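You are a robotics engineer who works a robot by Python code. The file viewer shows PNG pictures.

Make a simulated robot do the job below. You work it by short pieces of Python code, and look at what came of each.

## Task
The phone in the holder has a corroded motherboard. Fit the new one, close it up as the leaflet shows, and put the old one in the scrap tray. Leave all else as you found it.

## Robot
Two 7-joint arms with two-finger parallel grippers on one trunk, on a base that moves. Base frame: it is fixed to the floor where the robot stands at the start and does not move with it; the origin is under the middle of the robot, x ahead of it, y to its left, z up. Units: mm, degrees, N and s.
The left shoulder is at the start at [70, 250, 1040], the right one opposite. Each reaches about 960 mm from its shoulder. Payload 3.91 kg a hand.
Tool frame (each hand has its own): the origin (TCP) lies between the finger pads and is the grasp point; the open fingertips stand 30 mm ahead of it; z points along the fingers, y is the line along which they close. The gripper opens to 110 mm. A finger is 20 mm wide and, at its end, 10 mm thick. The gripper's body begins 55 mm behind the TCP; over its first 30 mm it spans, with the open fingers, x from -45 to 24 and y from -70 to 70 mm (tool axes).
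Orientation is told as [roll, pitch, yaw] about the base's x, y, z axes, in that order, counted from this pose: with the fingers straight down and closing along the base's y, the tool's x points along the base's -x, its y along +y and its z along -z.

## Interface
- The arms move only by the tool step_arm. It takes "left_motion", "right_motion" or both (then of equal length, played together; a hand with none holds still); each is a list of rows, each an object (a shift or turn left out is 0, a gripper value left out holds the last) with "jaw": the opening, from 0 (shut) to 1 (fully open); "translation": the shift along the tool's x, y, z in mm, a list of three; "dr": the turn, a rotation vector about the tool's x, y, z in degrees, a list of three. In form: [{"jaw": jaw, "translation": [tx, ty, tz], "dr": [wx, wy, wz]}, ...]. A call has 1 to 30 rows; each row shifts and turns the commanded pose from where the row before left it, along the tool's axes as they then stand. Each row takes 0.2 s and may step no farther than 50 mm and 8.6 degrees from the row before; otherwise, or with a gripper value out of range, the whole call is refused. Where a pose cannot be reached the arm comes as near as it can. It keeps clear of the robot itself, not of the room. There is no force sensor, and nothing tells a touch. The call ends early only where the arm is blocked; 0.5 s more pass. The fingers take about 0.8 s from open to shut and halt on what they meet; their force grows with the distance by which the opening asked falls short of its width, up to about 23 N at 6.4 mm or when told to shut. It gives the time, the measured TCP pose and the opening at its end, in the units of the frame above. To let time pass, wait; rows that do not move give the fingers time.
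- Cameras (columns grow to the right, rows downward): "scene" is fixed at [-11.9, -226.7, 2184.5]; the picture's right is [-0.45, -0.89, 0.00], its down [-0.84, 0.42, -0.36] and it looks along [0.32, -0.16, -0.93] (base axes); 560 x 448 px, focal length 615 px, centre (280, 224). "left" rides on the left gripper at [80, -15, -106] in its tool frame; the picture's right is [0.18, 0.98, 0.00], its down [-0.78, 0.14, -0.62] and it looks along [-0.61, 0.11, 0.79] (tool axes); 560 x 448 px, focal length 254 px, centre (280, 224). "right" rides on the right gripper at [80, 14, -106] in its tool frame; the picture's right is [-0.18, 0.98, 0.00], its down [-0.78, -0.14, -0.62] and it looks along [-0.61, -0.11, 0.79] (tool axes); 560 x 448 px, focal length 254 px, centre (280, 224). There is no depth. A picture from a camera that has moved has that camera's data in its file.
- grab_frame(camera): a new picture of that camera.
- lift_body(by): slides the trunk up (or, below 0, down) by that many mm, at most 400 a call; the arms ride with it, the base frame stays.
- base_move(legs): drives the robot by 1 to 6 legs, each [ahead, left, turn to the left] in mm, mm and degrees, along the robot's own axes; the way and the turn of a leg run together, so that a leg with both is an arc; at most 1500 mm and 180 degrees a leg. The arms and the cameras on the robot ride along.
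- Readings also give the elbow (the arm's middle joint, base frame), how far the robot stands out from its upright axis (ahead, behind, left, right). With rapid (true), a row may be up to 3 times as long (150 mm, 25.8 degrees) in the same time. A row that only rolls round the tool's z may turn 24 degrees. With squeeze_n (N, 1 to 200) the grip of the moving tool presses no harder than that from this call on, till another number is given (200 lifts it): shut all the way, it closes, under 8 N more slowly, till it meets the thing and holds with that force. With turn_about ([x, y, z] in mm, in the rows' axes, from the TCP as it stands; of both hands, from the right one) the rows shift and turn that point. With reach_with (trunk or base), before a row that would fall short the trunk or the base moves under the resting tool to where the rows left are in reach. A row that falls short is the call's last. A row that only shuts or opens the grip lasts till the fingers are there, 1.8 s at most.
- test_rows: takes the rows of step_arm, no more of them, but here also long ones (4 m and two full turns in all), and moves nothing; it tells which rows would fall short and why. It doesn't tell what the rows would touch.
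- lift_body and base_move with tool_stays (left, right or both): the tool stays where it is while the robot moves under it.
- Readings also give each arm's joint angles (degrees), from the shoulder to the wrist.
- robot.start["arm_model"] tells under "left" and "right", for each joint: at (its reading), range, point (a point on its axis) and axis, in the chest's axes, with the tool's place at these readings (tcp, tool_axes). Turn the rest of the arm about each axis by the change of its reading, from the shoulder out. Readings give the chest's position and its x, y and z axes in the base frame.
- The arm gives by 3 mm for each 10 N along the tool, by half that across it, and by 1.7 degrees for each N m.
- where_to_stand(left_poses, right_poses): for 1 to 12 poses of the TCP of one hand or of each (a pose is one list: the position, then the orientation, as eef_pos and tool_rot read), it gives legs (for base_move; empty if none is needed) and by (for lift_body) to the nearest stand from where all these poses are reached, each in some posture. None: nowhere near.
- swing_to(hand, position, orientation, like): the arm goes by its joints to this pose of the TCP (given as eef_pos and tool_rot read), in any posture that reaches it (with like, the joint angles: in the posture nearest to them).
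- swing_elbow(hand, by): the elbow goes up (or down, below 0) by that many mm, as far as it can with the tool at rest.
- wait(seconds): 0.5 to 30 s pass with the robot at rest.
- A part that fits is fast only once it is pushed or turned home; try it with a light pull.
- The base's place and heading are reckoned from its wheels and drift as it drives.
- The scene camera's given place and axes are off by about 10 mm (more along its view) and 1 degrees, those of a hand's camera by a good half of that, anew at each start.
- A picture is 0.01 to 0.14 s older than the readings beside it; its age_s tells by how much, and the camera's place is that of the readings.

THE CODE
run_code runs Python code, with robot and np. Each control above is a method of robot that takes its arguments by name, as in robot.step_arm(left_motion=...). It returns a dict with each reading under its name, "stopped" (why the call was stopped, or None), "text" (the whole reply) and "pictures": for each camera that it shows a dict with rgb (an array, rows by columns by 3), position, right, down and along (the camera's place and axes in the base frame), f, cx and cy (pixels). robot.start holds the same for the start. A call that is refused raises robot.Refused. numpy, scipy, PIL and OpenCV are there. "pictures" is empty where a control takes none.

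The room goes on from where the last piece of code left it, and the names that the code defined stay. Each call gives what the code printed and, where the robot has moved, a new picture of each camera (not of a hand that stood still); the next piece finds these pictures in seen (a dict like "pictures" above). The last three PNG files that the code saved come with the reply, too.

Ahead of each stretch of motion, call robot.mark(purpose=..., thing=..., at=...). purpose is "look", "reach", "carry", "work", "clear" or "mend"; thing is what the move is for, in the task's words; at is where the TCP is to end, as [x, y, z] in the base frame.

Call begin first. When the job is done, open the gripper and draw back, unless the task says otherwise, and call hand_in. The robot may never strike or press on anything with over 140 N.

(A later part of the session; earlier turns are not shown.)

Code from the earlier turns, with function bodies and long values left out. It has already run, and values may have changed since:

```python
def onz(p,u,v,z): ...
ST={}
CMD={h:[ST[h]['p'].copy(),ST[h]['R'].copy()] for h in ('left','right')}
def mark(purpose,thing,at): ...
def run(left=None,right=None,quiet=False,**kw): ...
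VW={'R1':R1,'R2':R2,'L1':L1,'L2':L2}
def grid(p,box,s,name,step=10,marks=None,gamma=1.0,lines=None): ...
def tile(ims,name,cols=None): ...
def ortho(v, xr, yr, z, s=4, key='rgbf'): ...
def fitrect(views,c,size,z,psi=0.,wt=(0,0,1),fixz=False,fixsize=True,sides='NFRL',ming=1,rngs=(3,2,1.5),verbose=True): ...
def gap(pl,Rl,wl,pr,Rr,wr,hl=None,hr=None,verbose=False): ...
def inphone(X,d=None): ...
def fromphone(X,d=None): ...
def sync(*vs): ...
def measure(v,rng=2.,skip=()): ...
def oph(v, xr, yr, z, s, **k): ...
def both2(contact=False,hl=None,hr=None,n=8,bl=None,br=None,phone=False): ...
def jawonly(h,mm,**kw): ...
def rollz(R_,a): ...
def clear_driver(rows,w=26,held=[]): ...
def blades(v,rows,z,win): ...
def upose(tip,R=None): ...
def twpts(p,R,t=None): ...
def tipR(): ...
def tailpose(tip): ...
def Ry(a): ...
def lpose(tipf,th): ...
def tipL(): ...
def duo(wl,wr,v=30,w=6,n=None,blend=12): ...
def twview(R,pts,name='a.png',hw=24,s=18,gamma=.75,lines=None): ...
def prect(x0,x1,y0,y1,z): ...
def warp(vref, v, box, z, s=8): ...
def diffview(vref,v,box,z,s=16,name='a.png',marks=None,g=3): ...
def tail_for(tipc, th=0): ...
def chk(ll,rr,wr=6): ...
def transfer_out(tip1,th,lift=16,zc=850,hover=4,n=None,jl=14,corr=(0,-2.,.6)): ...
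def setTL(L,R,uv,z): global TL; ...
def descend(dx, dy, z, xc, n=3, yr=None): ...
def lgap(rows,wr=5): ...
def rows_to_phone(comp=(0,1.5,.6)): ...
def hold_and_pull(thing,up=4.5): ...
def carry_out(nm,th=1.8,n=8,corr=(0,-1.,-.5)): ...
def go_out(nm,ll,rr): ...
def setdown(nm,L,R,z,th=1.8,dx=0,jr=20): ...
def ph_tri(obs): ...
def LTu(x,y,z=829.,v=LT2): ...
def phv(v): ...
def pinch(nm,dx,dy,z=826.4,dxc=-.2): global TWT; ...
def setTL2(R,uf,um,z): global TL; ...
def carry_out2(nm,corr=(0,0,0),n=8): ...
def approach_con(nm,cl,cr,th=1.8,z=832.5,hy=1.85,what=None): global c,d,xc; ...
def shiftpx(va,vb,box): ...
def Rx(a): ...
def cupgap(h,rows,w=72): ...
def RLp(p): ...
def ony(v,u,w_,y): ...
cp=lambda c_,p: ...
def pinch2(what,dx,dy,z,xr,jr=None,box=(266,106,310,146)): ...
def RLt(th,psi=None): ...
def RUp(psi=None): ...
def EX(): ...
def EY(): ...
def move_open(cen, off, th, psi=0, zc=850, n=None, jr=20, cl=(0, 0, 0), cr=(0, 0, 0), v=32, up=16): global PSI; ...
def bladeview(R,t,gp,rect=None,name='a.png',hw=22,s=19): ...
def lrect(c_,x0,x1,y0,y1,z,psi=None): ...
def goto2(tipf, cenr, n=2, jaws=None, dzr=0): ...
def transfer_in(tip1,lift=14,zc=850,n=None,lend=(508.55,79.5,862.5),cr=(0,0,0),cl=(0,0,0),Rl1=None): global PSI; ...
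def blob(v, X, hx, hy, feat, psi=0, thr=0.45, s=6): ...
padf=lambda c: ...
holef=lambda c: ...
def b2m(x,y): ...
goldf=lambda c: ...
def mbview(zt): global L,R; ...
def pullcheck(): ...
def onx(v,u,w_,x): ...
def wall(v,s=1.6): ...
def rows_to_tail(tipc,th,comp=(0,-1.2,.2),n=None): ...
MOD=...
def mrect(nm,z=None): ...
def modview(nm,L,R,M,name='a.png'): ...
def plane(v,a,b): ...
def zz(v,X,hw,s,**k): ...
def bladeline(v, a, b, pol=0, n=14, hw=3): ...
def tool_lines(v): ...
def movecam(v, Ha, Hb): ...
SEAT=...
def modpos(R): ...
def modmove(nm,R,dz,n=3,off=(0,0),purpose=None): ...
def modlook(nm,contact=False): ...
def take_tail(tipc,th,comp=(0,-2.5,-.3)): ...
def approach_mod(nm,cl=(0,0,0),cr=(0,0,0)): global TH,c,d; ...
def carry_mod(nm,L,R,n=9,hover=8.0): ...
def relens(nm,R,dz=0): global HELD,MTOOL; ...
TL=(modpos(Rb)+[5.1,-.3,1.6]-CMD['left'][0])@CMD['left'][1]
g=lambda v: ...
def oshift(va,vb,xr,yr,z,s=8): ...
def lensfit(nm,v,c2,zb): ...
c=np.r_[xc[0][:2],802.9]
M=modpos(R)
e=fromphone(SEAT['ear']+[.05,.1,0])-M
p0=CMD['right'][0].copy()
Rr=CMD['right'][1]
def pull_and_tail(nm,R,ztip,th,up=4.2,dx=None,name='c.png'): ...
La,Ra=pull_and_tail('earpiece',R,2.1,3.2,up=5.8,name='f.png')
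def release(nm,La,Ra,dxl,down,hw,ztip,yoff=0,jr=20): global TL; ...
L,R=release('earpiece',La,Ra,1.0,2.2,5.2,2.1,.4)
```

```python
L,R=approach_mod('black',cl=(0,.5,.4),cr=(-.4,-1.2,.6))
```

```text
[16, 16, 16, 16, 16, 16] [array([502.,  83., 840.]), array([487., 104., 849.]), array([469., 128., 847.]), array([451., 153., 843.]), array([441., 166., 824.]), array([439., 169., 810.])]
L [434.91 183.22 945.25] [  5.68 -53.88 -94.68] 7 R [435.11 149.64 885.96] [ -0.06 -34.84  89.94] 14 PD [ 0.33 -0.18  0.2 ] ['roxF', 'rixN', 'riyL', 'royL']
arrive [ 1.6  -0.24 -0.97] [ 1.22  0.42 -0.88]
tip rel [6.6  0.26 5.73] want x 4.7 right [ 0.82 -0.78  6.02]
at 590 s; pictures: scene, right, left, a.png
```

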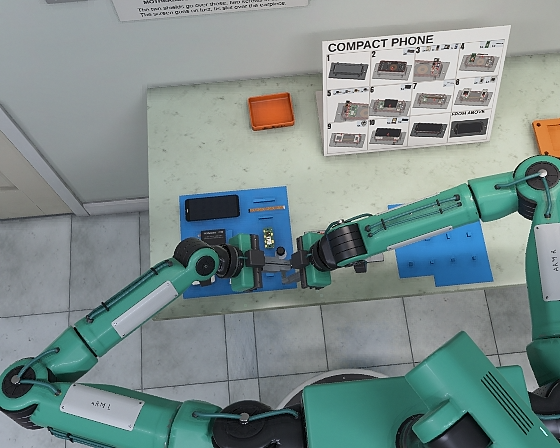

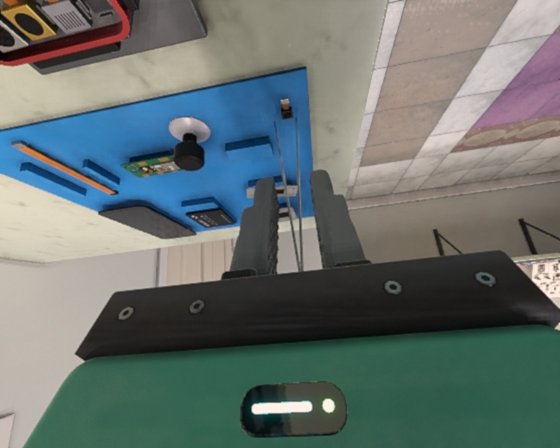

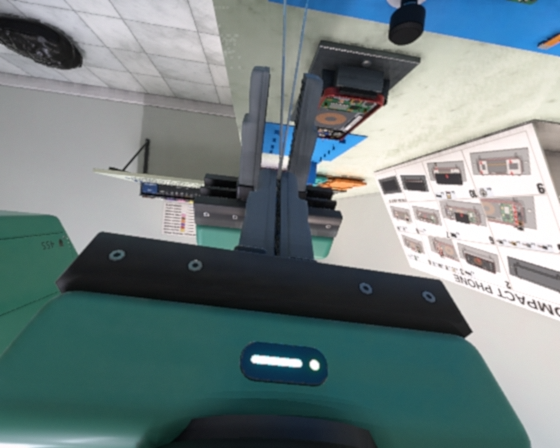

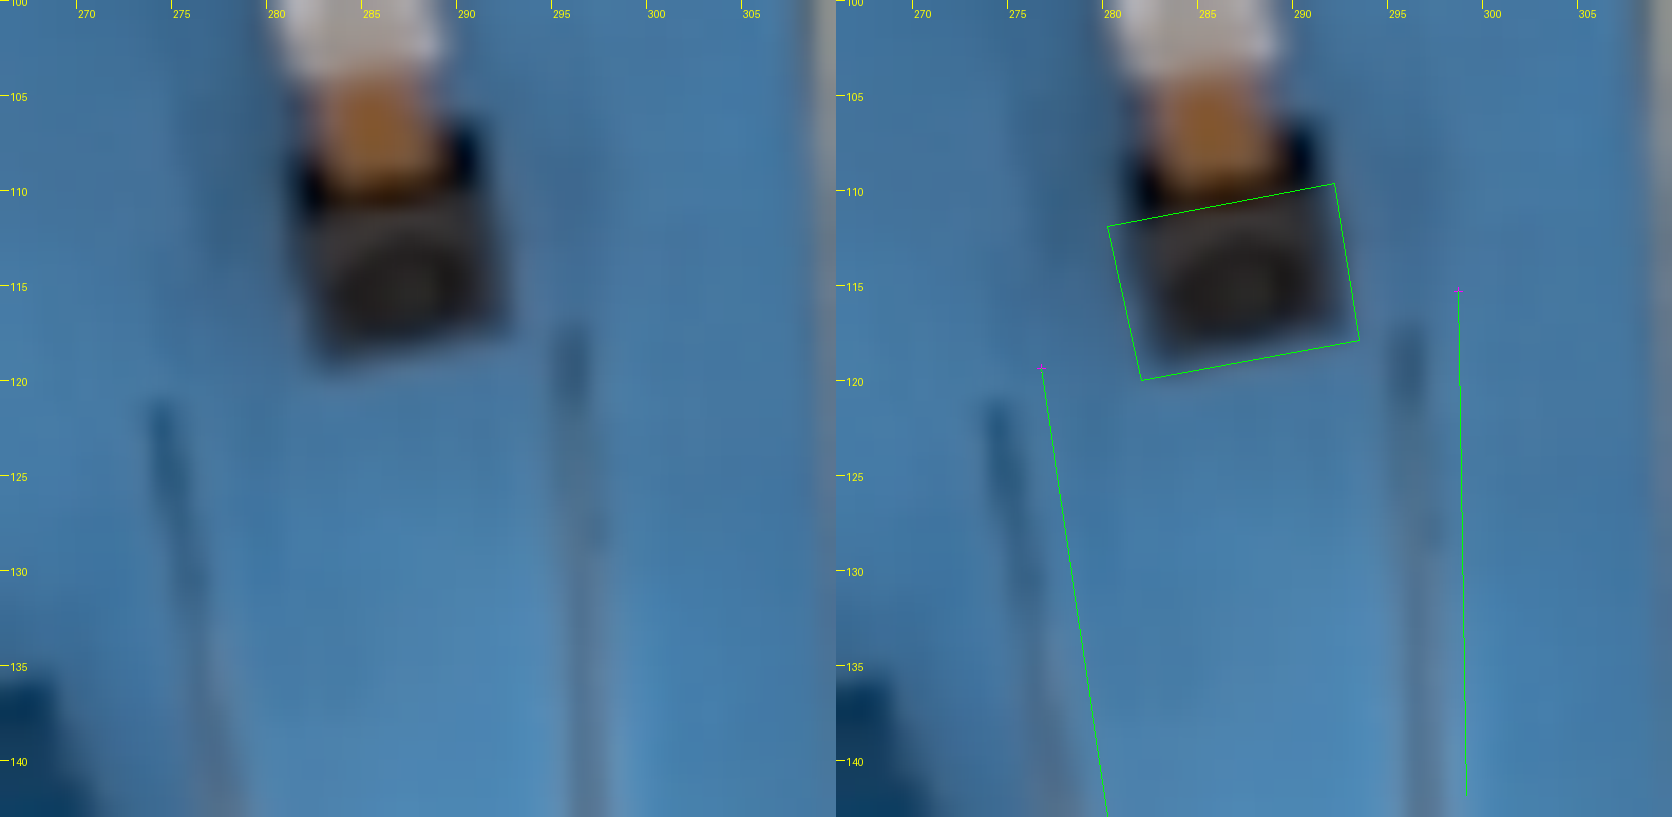

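```python
def flexfit(v,c2,zb,dy=-6.0,h=2.3):
    x=np.array(c2,float)+[0,dy]
    for _ in range(3):
        xr=(x[0]-4.5,x[0]+4.5);yr=(x[1]-4.5,x[1]+4.5);o=ortho(v,xr,yr,zb+h,8);e=(o[...,0]-o[...,2])/(o.mean(-1)+30);w=np.clip(e-.55*e.max(),0,None)
        xs=xr[1]-(np.arange(o.shape[0])+.5)/8;ys=yr[1]-(np.arange(o.shape[1])+.5)/8;x=np.array([(w.sum(1)@xs),(w.sum(0)@ys)])/w.sum()
    return x
f0=flexfit(phv(VW['R192']),(488.55,75.7),825.8);print('seated flex',f0,[flexfit(phv(VW[k]),(488.55,75.7),825.8) for k in ('R193',)])
xb=fitrect([R],c[:2],(7.2,8),806.2,wt=(0,0,-1),fixz=True,fixsize=False,sides='NFL');f1=flexfit(R,c[:2],802.9);print(f1,f1-c[:2])
FOFF=f0-np.array([488.55,75.7])
_lf=lensfit
def lensfit(nm,v,c2,zb):
    if nm=='black': return flexfit(v,c2,zb)-FOFF,0,0
    return _lf(nm,v,c2,zb)
print(lensfit('black',R,c[:2],802.9))
```

```text
seated flex [488.52  69.67] [array([488.57,  69.66])]
Traceback (most recent call last):
  File "code343", line 8, in <module>
    xb=fitrect([R],c[:2],(7.2,8),806.2,wt=(0,0,-1),fixz=True,fixsize=False,sides='NFL');f1=flexfit(R,c[:2],802.9);print(f1,f1-c[:2])
  File "code36", line 28, in fitrect
    s_=least_squares(f,x,loss='soft_l1',f_scale=.3);x=s_.x
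  File "code36", line 27, in f
    C=corners(y);return np.r_[np.concatenate([linedist(proj(v,C[sd]),U) for v,sd,U in ob]),(y-x0)*[.01,.01,100 if fixz else .01,.01,100 if fixsize else .01,100 if fixsize else .01]]
                              ~~~~~~~~~~~~~~^^^^^^^^^^^^^^^^^^^^^^^^^^^^^^^^^^^^^^^^^^^^^^
ValueError: need at least one array to concatenate
at 590 s; pictures: none, as the robot has not moved
```

```python
FOFF=f0-np.array([488.55,75.7])
_lf=lensfit
def lensfit(nm,v,c2,zb):
    if nm=='black': return flexfit(v,c2,zb)-FOFF,0,0
    return _lf(nm,v,c2,zb)
xc=lensfit('black',R,c[:2],802.9);print(xc,c,onz(R,287.1,114.8,806.2))
c=np.r_[xc[0][:2],802.9];d=7.3
setTL2(R,(274.3,121),(296,117),tipL()[2]+.2)
t=tipL();print(t-c)
L,R=pinch2('black camera module',c[0]+d/2+.6-t[0],c[1]-.2-t[1],804.9,c[0]-.1,box=(264,100,308,140))
xc=lensfit('black',R,c[:2],802.9);print(xc)
HELD=R;MTOOL=(np.r_[xc[0][:2],802.9]-R['H'][0])@R['H'][1];print(MTOOL)
```

```text
(array([434.03, 168.84]), 0, 0) [434.09 168.72 802.9 ] [434.02 168.58 806.2 ]
fixed [442.59 169.86 808.83] from moving [442.6  169.72 808.93] TL [102.6    0.36  91.15] tail [436.29 164.83 919.56]
[8.57 0.95 5.98]
L [430.37 182.33 941.34] [  5.61 -53.89 -94.67] 7 R [433.1  150.22 882.67] [  0.   -34.81  89.89] 16 PD [ 0.32 -0.19  0.19] ['roxF', 'rixN', 'riyL', 'royL']
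tip [438.57 168.83 805.02] lag [-0.22  0.26  0.08] [432.93 168.27 805.57]
right jaw 0 w 4.6 dt 0.5
L [430.51 182.21 940.85] [  5.66 -53.86 -94.71] 7 R [432.73 150.36 882.92] [  0.   -34.77  89.94] 18 PD [ 0.3  -0.17  0.18] ['roxF', 'rixN', 'riyL', 'royL']
[438.77 168.76 804.52] [432.54 168.35 805.81]
(array([434.17, 170.08]), 0, 0)
[29.43 -1.42 76.98]
at 592 s; pictures: scene, right, left, a.png
```

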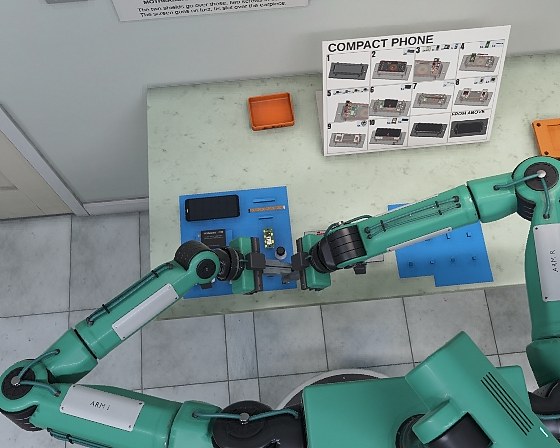

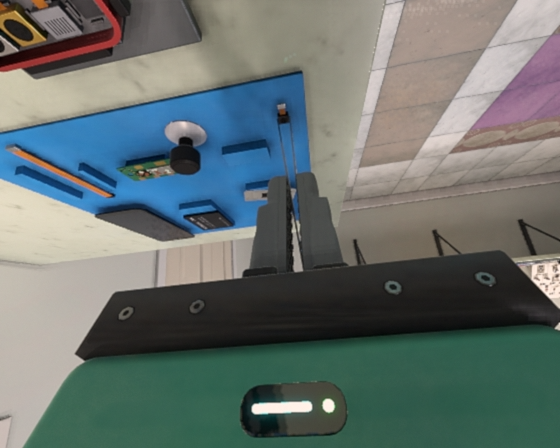

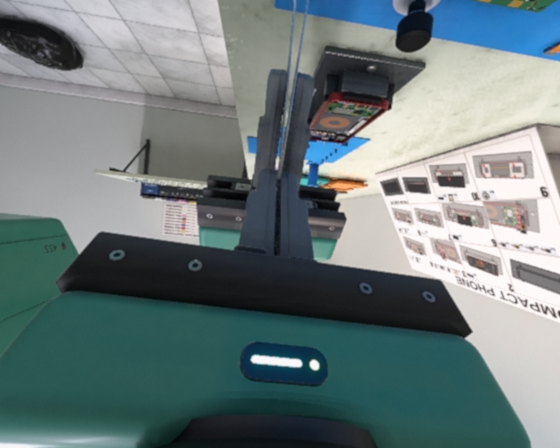

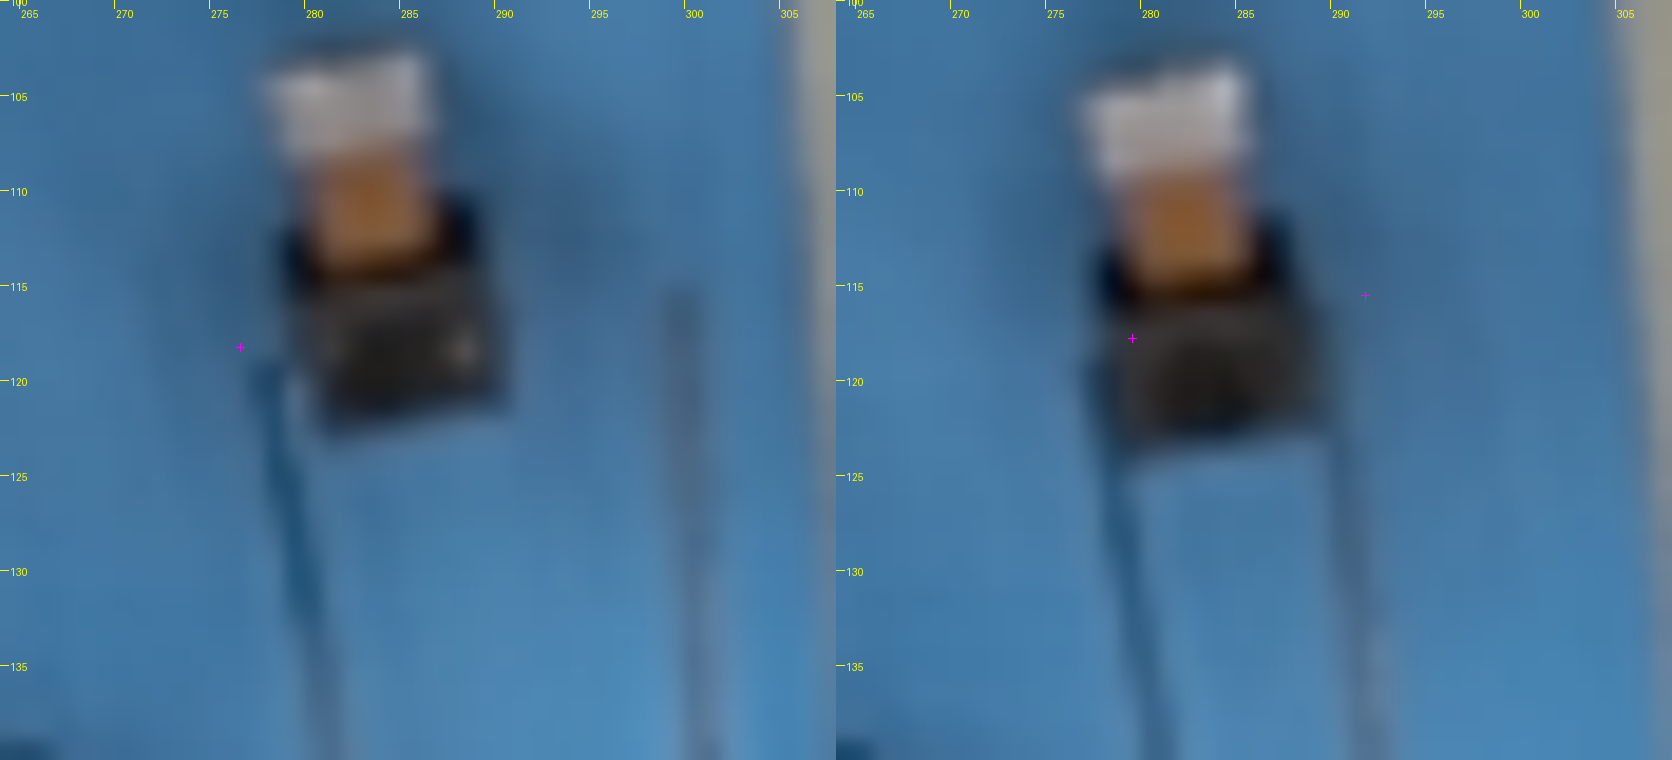

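```python
MOD['black']['s']=(7.3,8)
SEAT['black']=np.array([488.55,75.9,825.7])
ll,rr=carry_mod('black',L,R,n=10)
mark('carry','black camera module, to its nest in the phone',rr[-1][0])
run(left=ll,right=rr,quiet=True)
L,R=modlook('black')
M=modpos(R);print(lensfit('black',R,M[:2],M[2]),M)
```

```text
12 [15, 15, 15, 17, 18, 27, 27, 19, 13, 11, 16, 17] step 36.30330330239402 cup 34.9 52.7
L [507.12  84.29 864.57] [ -0.07 -53.96 -90.17] 7 R [488.59  54.98 912.23] [  0.12 -34.91  89.99] 9 PD [0.12 0.09 0.24] ['roxN', 'roxF', 'roxN', 'roxF', 'royL']
w 4.5 lag [ 0.84 -1.04 -1.11] rel seat [ 1.42 -1.02  6.56] (array([-1.37,  1.3 ], dtype=float32), 0.695)
(array([489.13,  74.1 ]), 0, 0) [489.86  74.89 832.26]
at 595 s; pictures: scene, right, left, a.png
```

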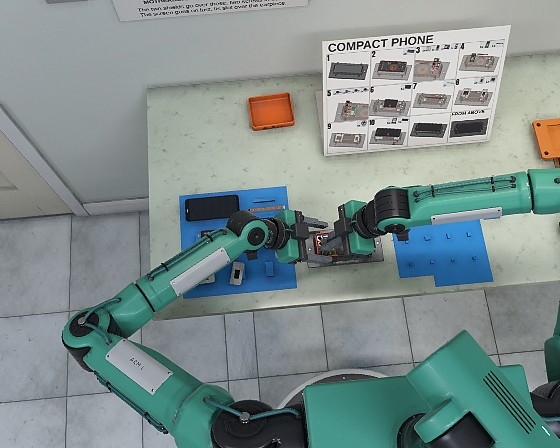

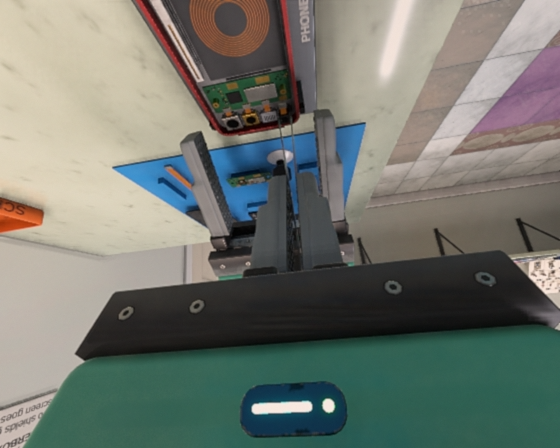

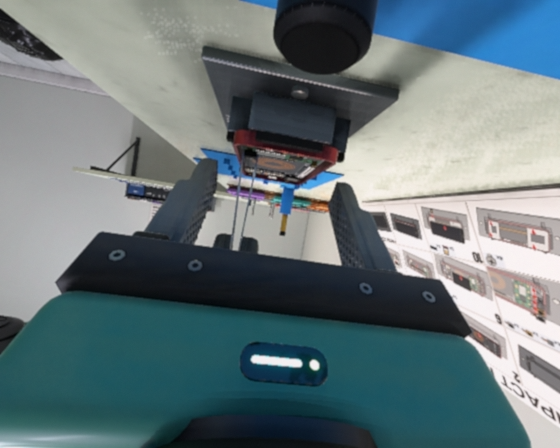

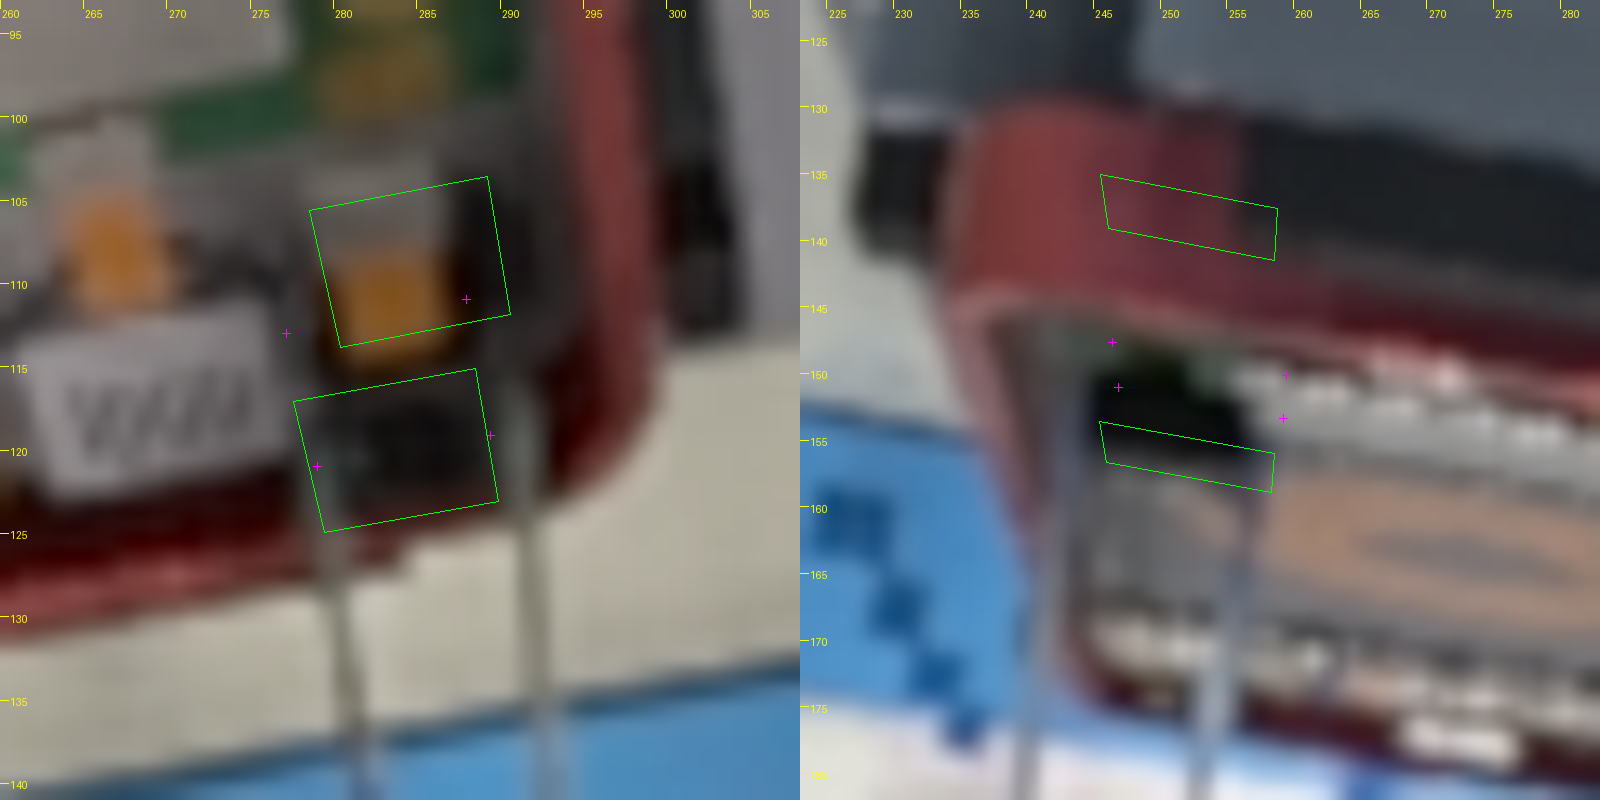

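```python
relens('black',R,.45)
sync(L,R)
modmove('black',R,2.0,off=(0,.4))
L,R=modlook('black');relens('black',R)
tile([oph(VW['R192'],(480,506),(58,86),828.1,24,step=5,gamma=.6,lines=[mrect('black')]),oph(R,(480,506),(58,86),inphone(modpos(R))[2]+2.4,24,step=5,gamma=.6,lines=[mrect('black')])],'b.png')
```

```text
lens shift [-0.77 -1.32  0.45] (0, 0)
rel seat [ 0.65 -2.33  7.01]
L [507.    84.74 865.21] [  0.05 -53.94 -90.24] 6 R [488.38  58.03 907.92] [  0.16 -34.86  89.9 ] 9 PD [0.18 0.06 0.23] ['roxN', 'roxN', 'roxF', 'royL', 'rixN']
w 4.5 lag [0.45 0.33 0.69] rel seat [0.37 0.68 2.68] (array([1.05, 1.44], dtype=float32), 0.684)
lens shift [-0.03 -0.01  0.  ] (0, 0)
rel seat [0.34 0.67 2.68]
at 596 s; pictures: scene, right, a.png, b.png
```

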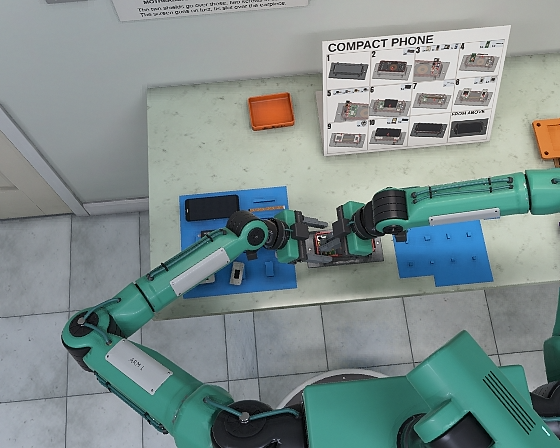

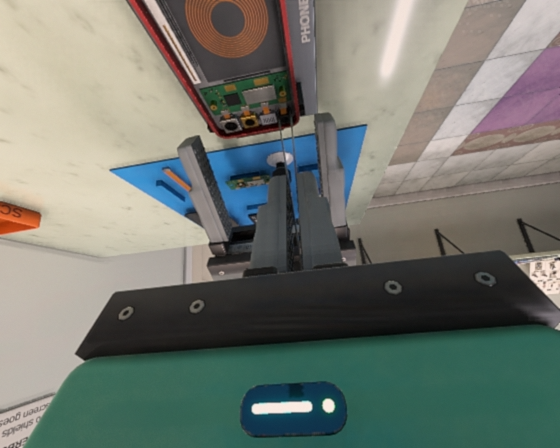

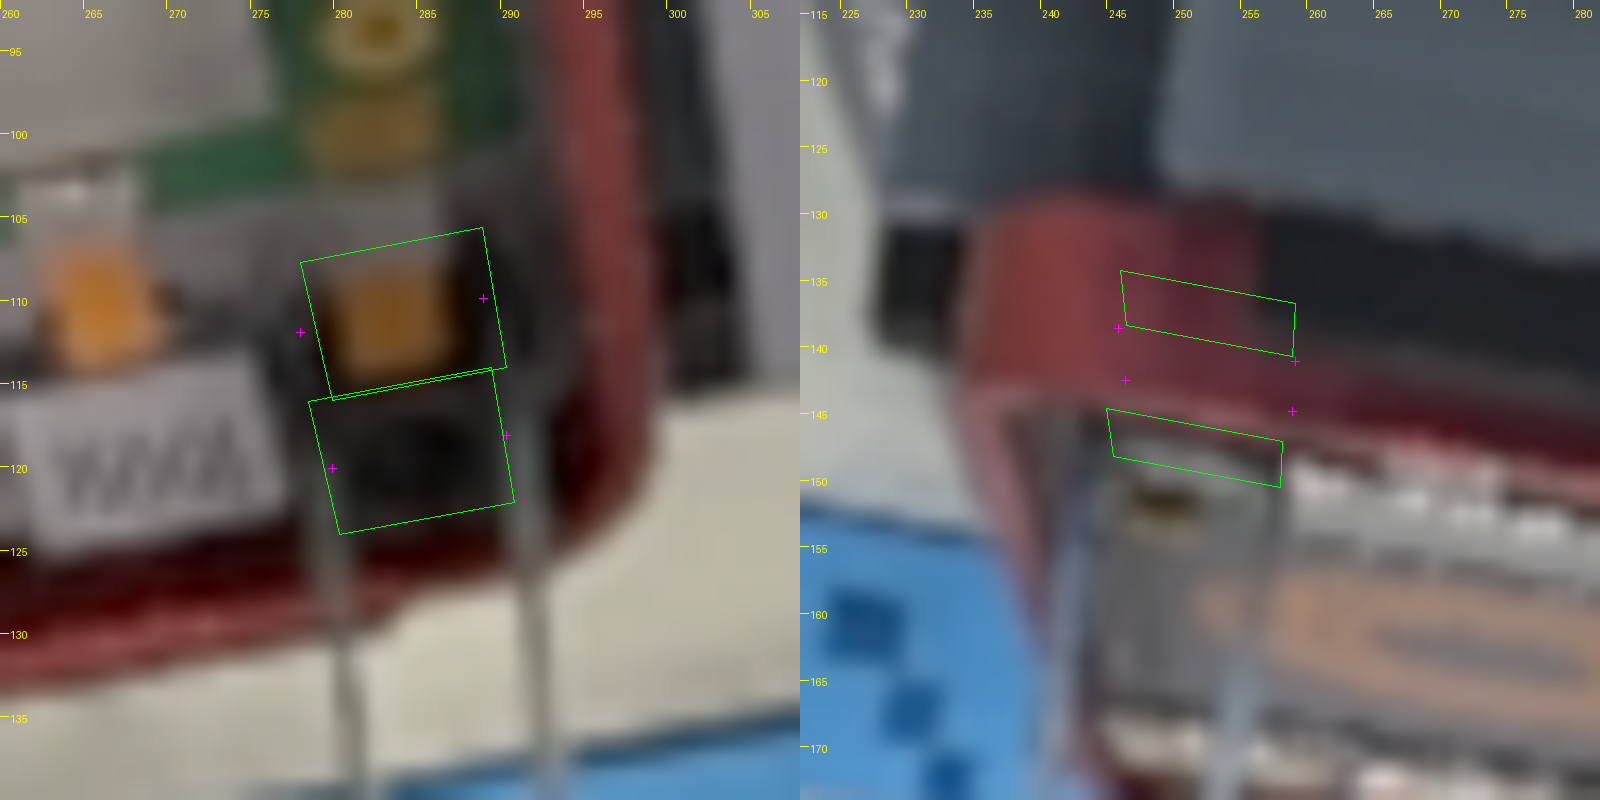

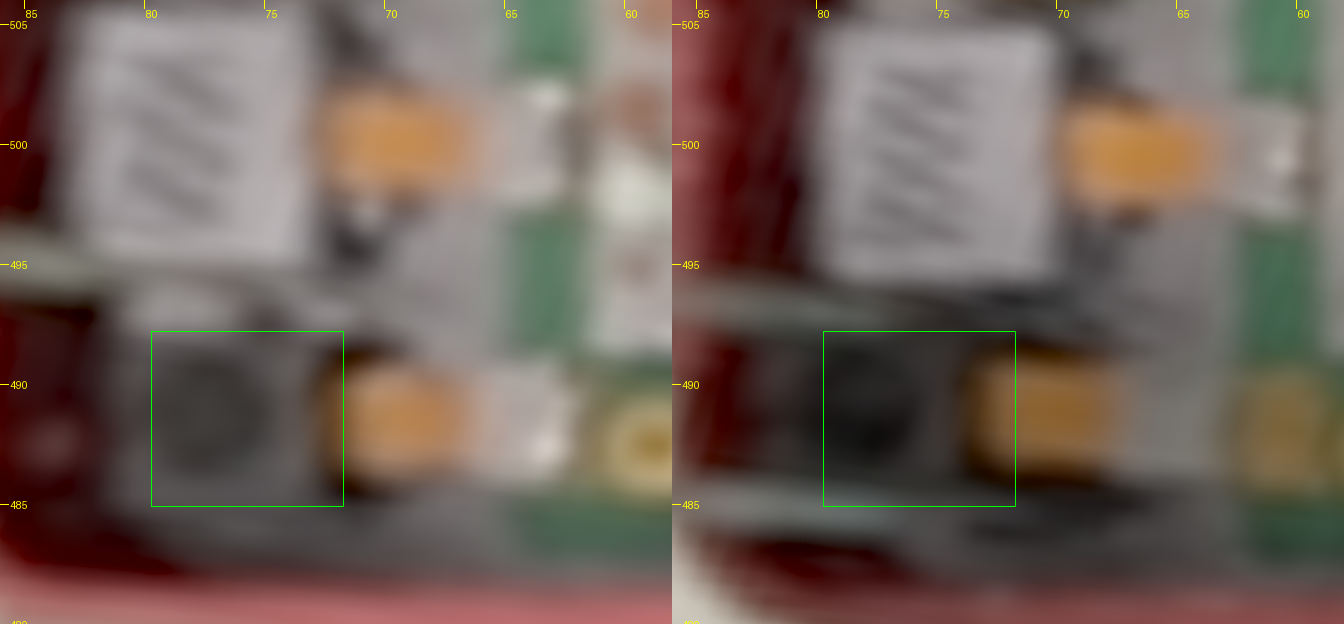

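```python
sync(L,R)
M=modpos(R);e=fromphone(SEAT['black']+[-.1,-.25,0])-M;p0=CMD['right'][0].copy();Rr=CMD['right'][1]
mark('work','black camera module, pushed home',p0+e)
run(right=[(p0+np.r_[e[:2],dz],Rr,None) for dz in (-.3,-1.2,e[2],e[2]-1.8,e[2]-3.3,e[2]-3.3)],quiet=True)
L,R=modlook('black',contact=True)
print(lensfit('black',phv(R),(488.55,75.7),825.8),'seated was 488.55,75.7')
```

```text
L [506.76  84.57 865.3 ] [  0.07 -53.93 -90.26] 6 R [487.36  56.25 905.7 ] [  0.07 -34.96  89.93] 10 PD [ 0.08 -0.04  0.31] ['roxN', 'roxN', 'roxF', 'royL', 'rixN']
w 4.5 lag [-0.59 -0.86  3.76] rel seat [-0.42 -0.84  0.49] (array([0.26, 1.39], dtype=float32), 0.8)
(array([487.78,  75.53]), 0, 0) seated was 488.55,75.7
at 597 s; pictures: scene, a.png
```

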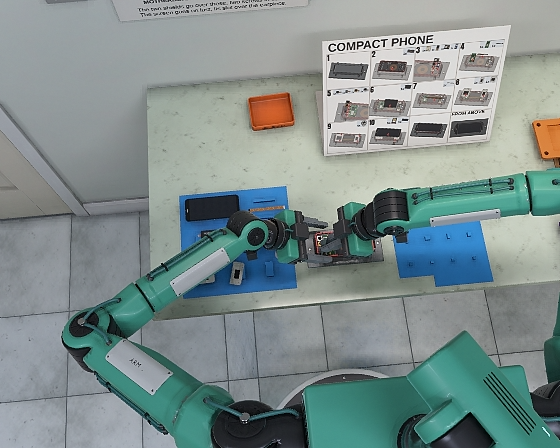

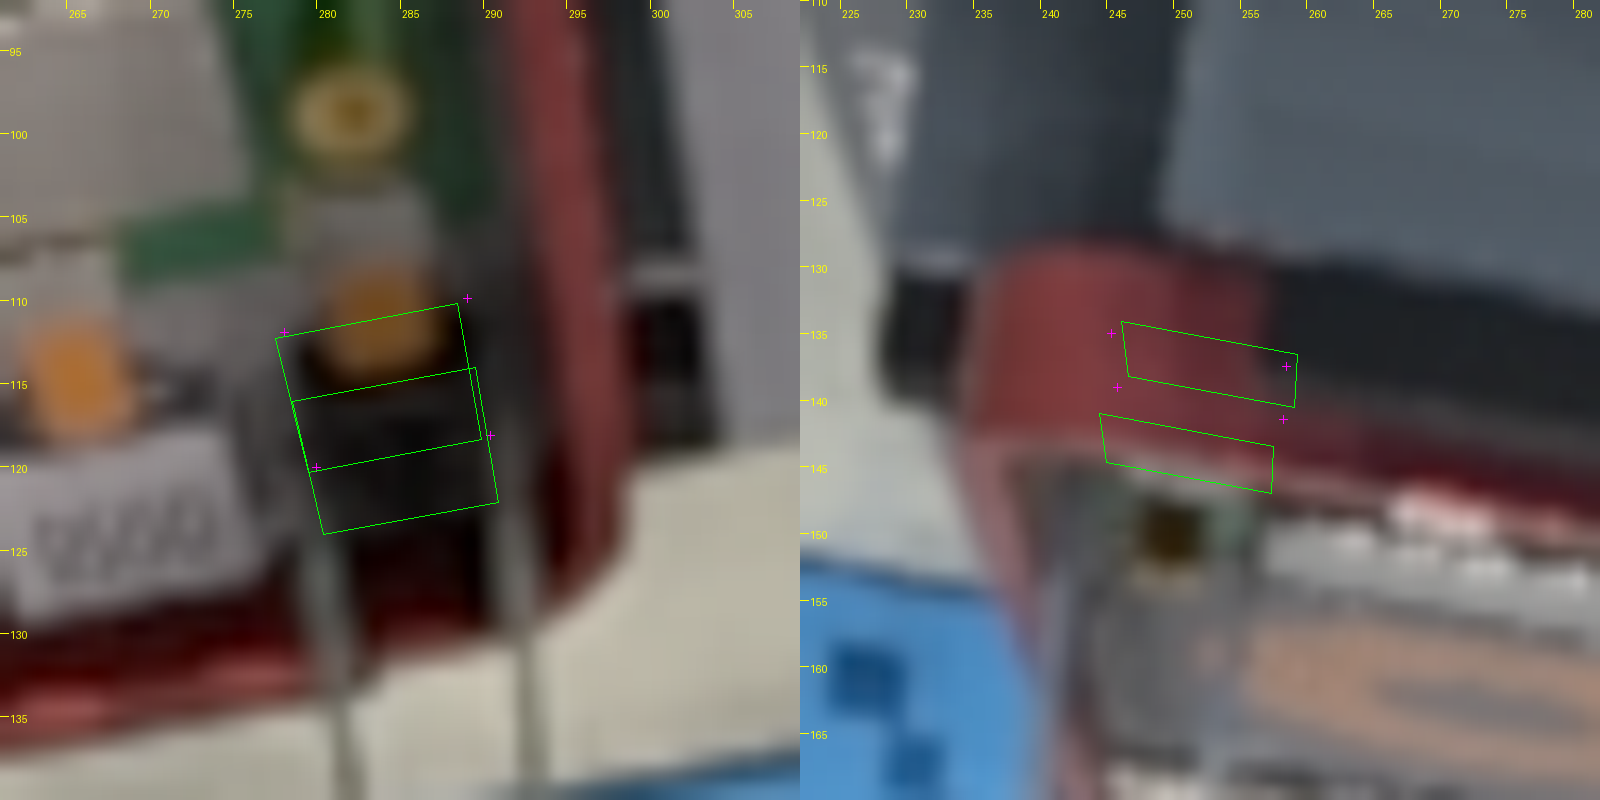

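```python
p0=CMD['right'][0].copy();e=np.array([.75,.85,0])
run(right=[(p0+[0,0,2.5],Rr,None),(p0+e*.6+[0,0,3.6],Rr,None),(p0+e+[0,0,3.4],Rr,None),(p0+e+[0,0,2],Rr,None),(p0+e+[0,0,-.3],Rr,None),(p0+e+[0,0,-.3],Rr,None)],quiet=True)
L,R=modlook('black',contact=True)
print(lensfit('black',phv(R),(488.55,75.7),825.8),'seated was 488.55,75.7')
```

```text
L [506.76  84.75 865.48] [  0.09 -53.92 -90.25] 6 R [488.06  56.81 905.6 ] [  0.07 -35.11  89.95] 9 PD [0.12 0.05 0.26] ['roxN', 'roxN', 'roxF', 'royL', 'rixN']
w 4.5 lag [-0.64 -1.15  3.96] rel seat [ 0.19 -0.19  0.45] (array([0.75, 0.2 ], dtype=float32), 0.889)
(array([488.17,  75.9 ]), 0, 0) seated was 488.55,75.7
at 598 s; pictures: scene, a.png
```

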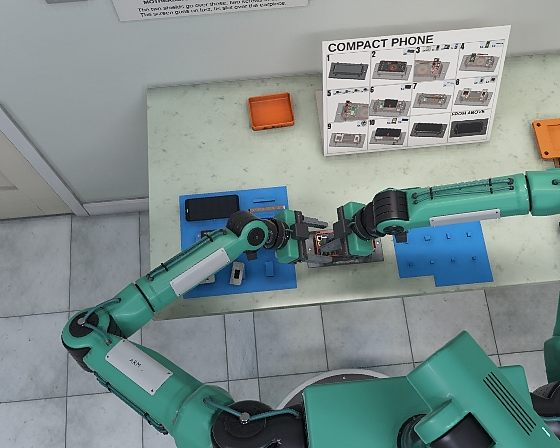

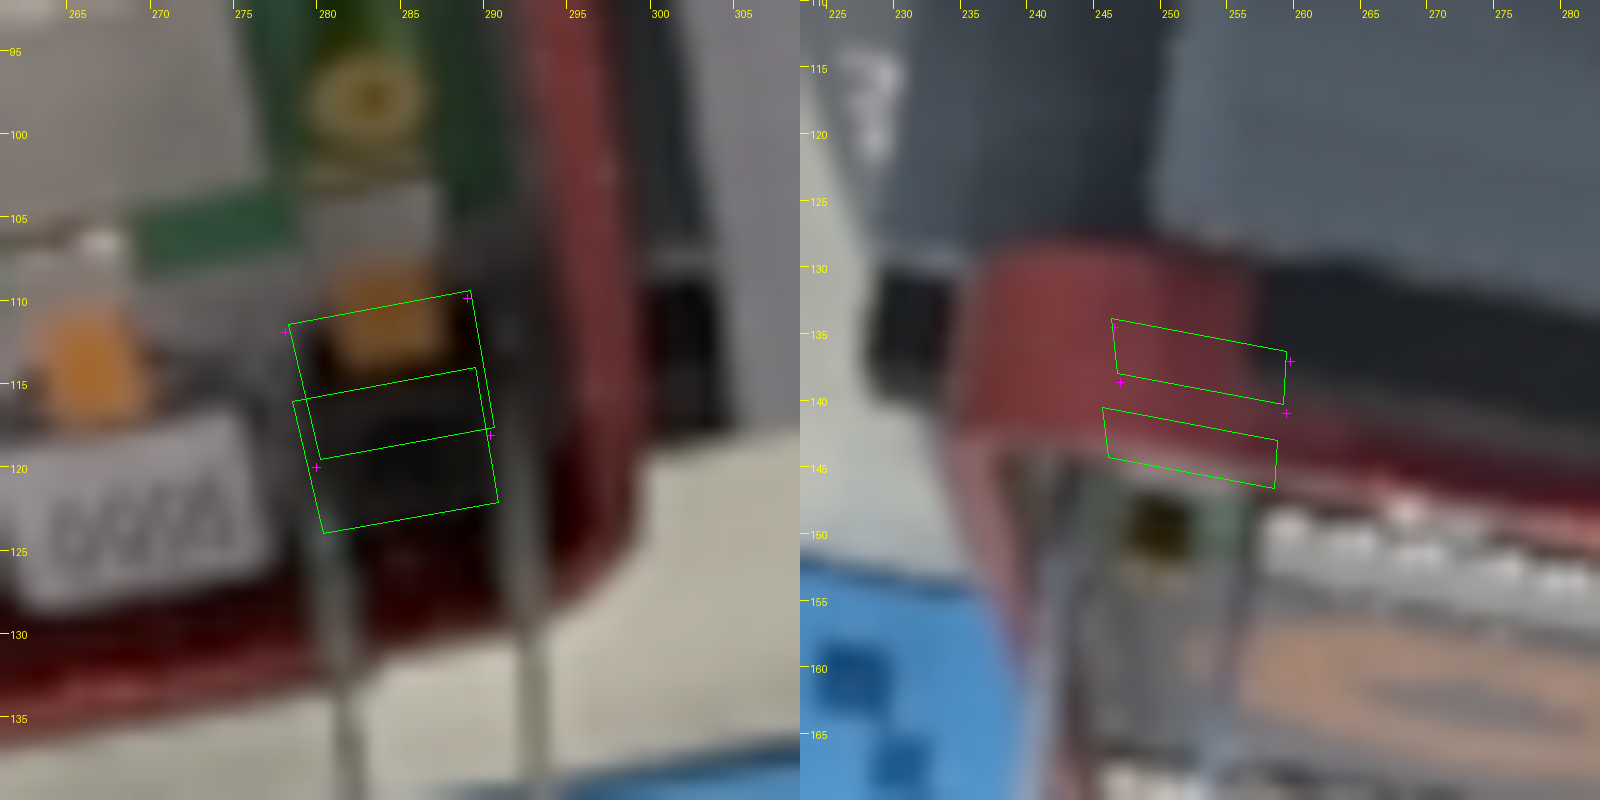

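```python
sync(L);Rp=R
La,Ra=pull_and_tail('black camera module',R,1.3,2.6,up=3.6,name='g.png')
print(lensfit('black',phv(Ra),(488.55,75.7),825.8))
```

```text
[7, 12, 9, 18, 23, 16]
L [487.43  92.56 963.47] [  4.56 -54.03 -93.7 ] 6 R [488.49  57.26 905.82] [  0.18 -34.71  89.85] 15 PD [ 0.14 -0.02  0.29] ['roxF', 'rixN', 'roxN', 'roxF', 'royL', 'rixN']
arrive [ 0.64  1.49 -0.37] right rose [0.43 0.45 0.21]
part (array([ 0.3 , -0.16], dtype=float32), 0.949) neighbour (array([ 0.71, -0.16], dtype=float32), 0.962) gold [512.67  75.15]
(array([488.36,  76.3 ]), 0, 0)
at 600 s; pictures: scene, left, g.png
```

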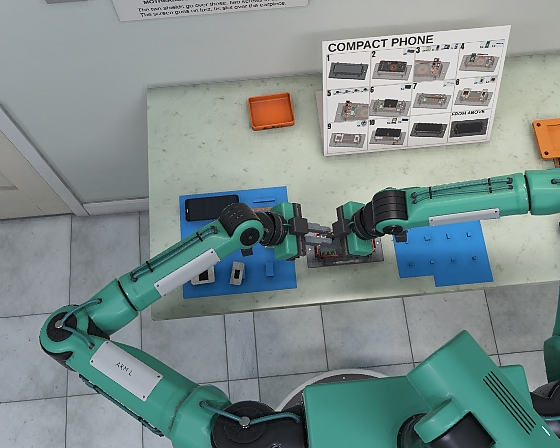

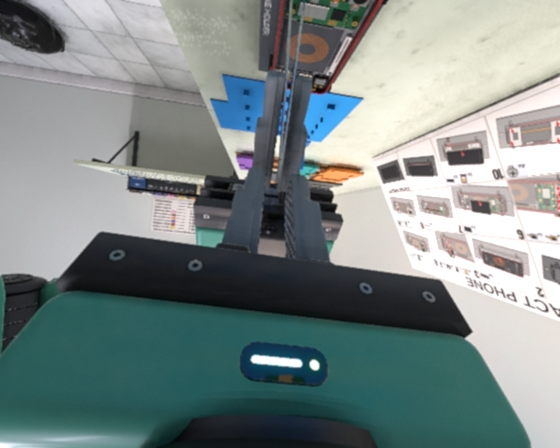

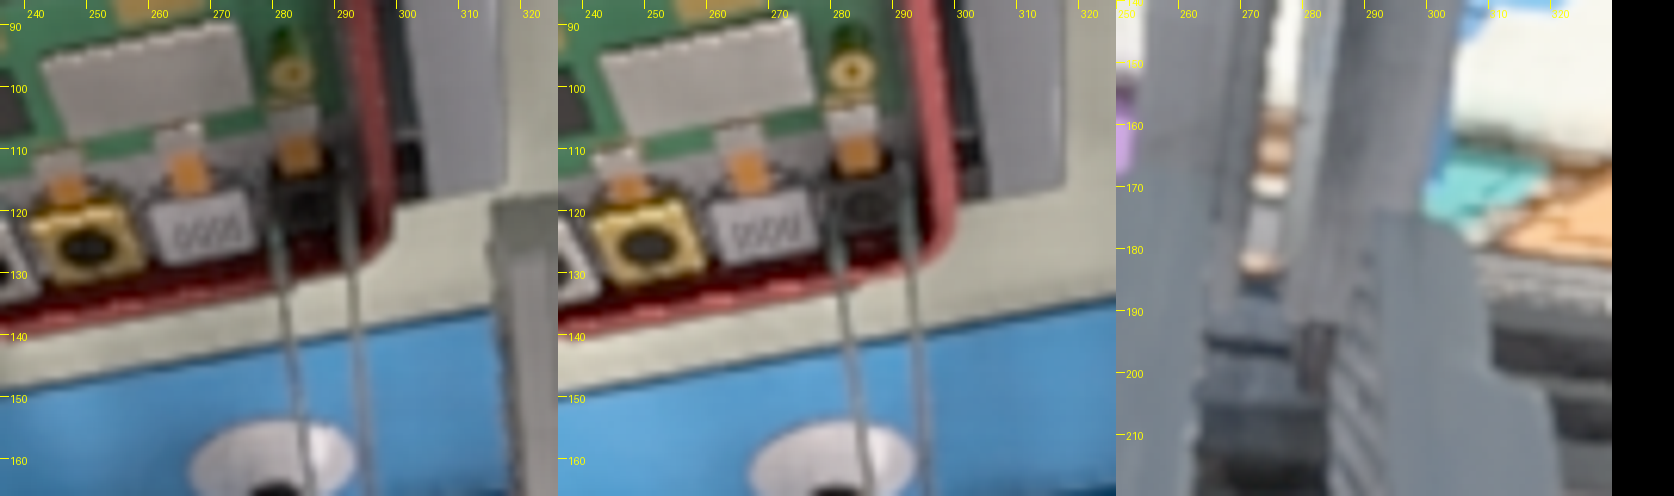

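```python
sync(La,Ra)
pl,Rl=CMD['left'][0].copy(),CMD['left'][1];q=pl+[.9,-.8,0];pr=CMD['right'][0].copy()
mark('work','black camera module, pushed home',pr)
run(left=[(q,Rl,8),(q,Rl,0),(q,Rl,0)],quiet=True);print(ST['left']['w'])
assert .5<ST['left']['w']<2.5
Lb,Rb=both2(contact='both');sync(Lb,Rb);print(inphone(modpos(Rb))-SEAT['black'])
TL=(modpos(Rb)+[3.65,0,1.3]-CMD['left'][0])@CMD['left'][1];print(TL,tipL())
jawonly('right',7.5)
L,R=both2(contact='left');print(L['H'][0]+L['H'][1]@TL,lensfit('black',phv(R),(488.55,75.7),825.8))
tile([grid(v,(262,96,306,140),18,None,step=5,gamma=.6) for v in (Rb,R)],'d.png')
```

```text
1.0
L [488.43  92.43 962.76] [  4.24 -53.99 -93.48] 6 R [488.78  56.98 905.85] [  0.15 -34.78  89.87] 15 PD [ 0.17 -0.02  0.26] ['roxF', 'rixN', 'roxN', 'roxF', 'royL']
[ 0.79 -0.41  0.58]
[99.39 -1.66 93.28] [492.91  75.38 827.58]
right jaw 7.5 w 7.1 dt 0.7
L [488.17  91.15 962.7 ] [  4.31 -54.08 -93.55] 6 R [487.92  57.11 906.05] [  0.11 -34.79  89.89] 15 PD [0.06 0.01 0.3 ] ['roxF', 'royR', 'rixN', 'roxN', 'roxF', 'royL', 'rixN']
[492.45  73.73 827.56] (array([488.27,  75.61]), 0, 0)
at 601 s; pictures: scene, left, d.png
```

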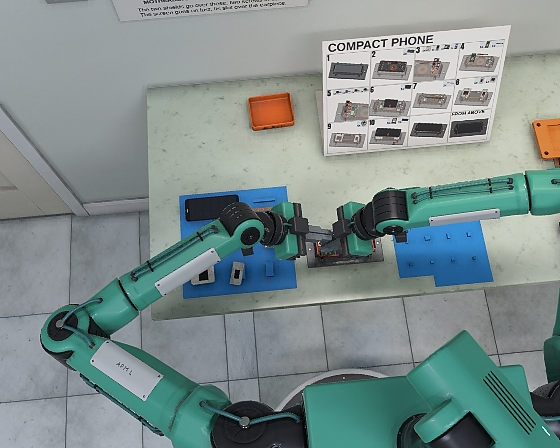

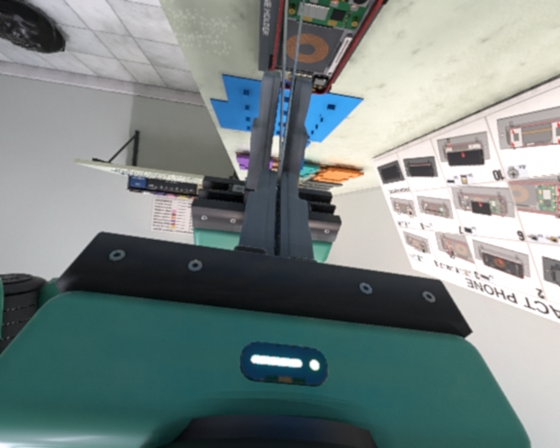

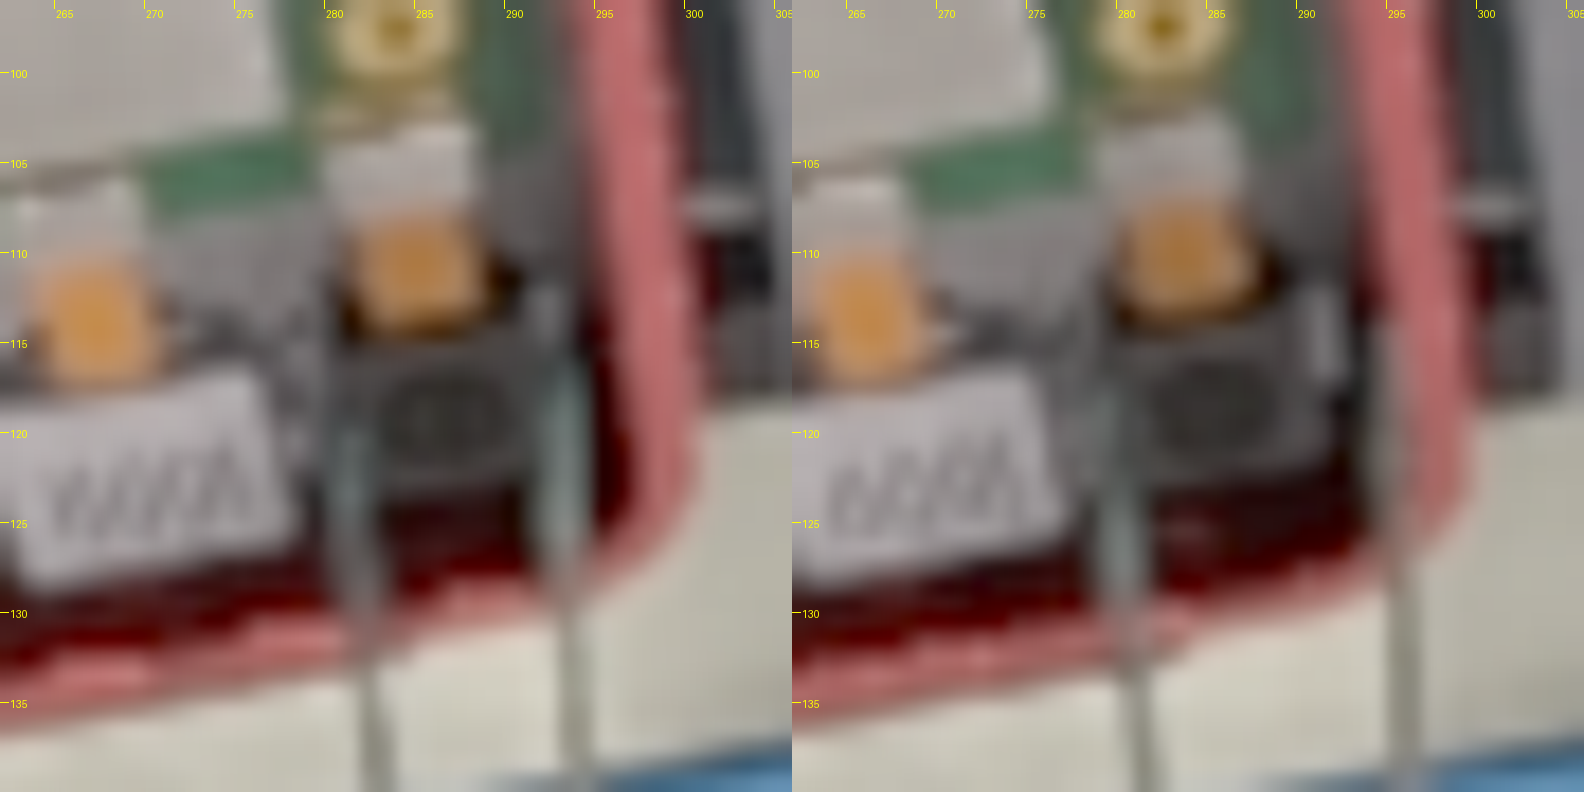

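```python
sync(L,R);pl,pr=CMD['left'][0].copy(),CMD['right'][0].copy()
run(left=[(pl+[.1,.7,.8],Rl,None)]*2,right=[(pr+[.4,0,.8],Rr,None)]*2,quiet=True)
L1,R1=both2();print('tip',L1['H'][0]+L1['H'][1]@TL)
jawonly('right',0)
La,Ra=both2(contact='both');print('tips',La['H'][0]+La['H'][1]@TL,lensfit('black',phv(Ra),(488.55,75.7),825.8))
tile([grid(v,(262,96,306,140),18,None,step=5,gamma=.6) for v in (R1,Ra)],'e.png')
```

```text
L [488.94  92.2  963.85] [  4.29 -54.05 -93.49] 7 R [488.39  57.21 906.25] [  0.07 -34.77  89.93] 16 PD [0.03 0.   0.3 ] ['roxF', 'royR', 'rixN', 'roxN', 'roxF', 'royL', 'rixN']
tip [493.22  74.86 828.71]
right jaw 0 w 4.2 dt 0.6
L [488.73  92.   964.11] [  4.2  -54.09 -93.45] 7 R [488.81  56.84 906.64] [ -0.35 -34.69  90.06] 16 PD [ 0.1  -0.01  0.29] ['roxF', 'royR', 'rixN', 'roxN', 'roxF', 'royL', 'rixN']
tips [492.87  74.57 828.98] (array([488.45,  75.73]), 0, 0)
at 603 s; pictures: scene, e.png
```

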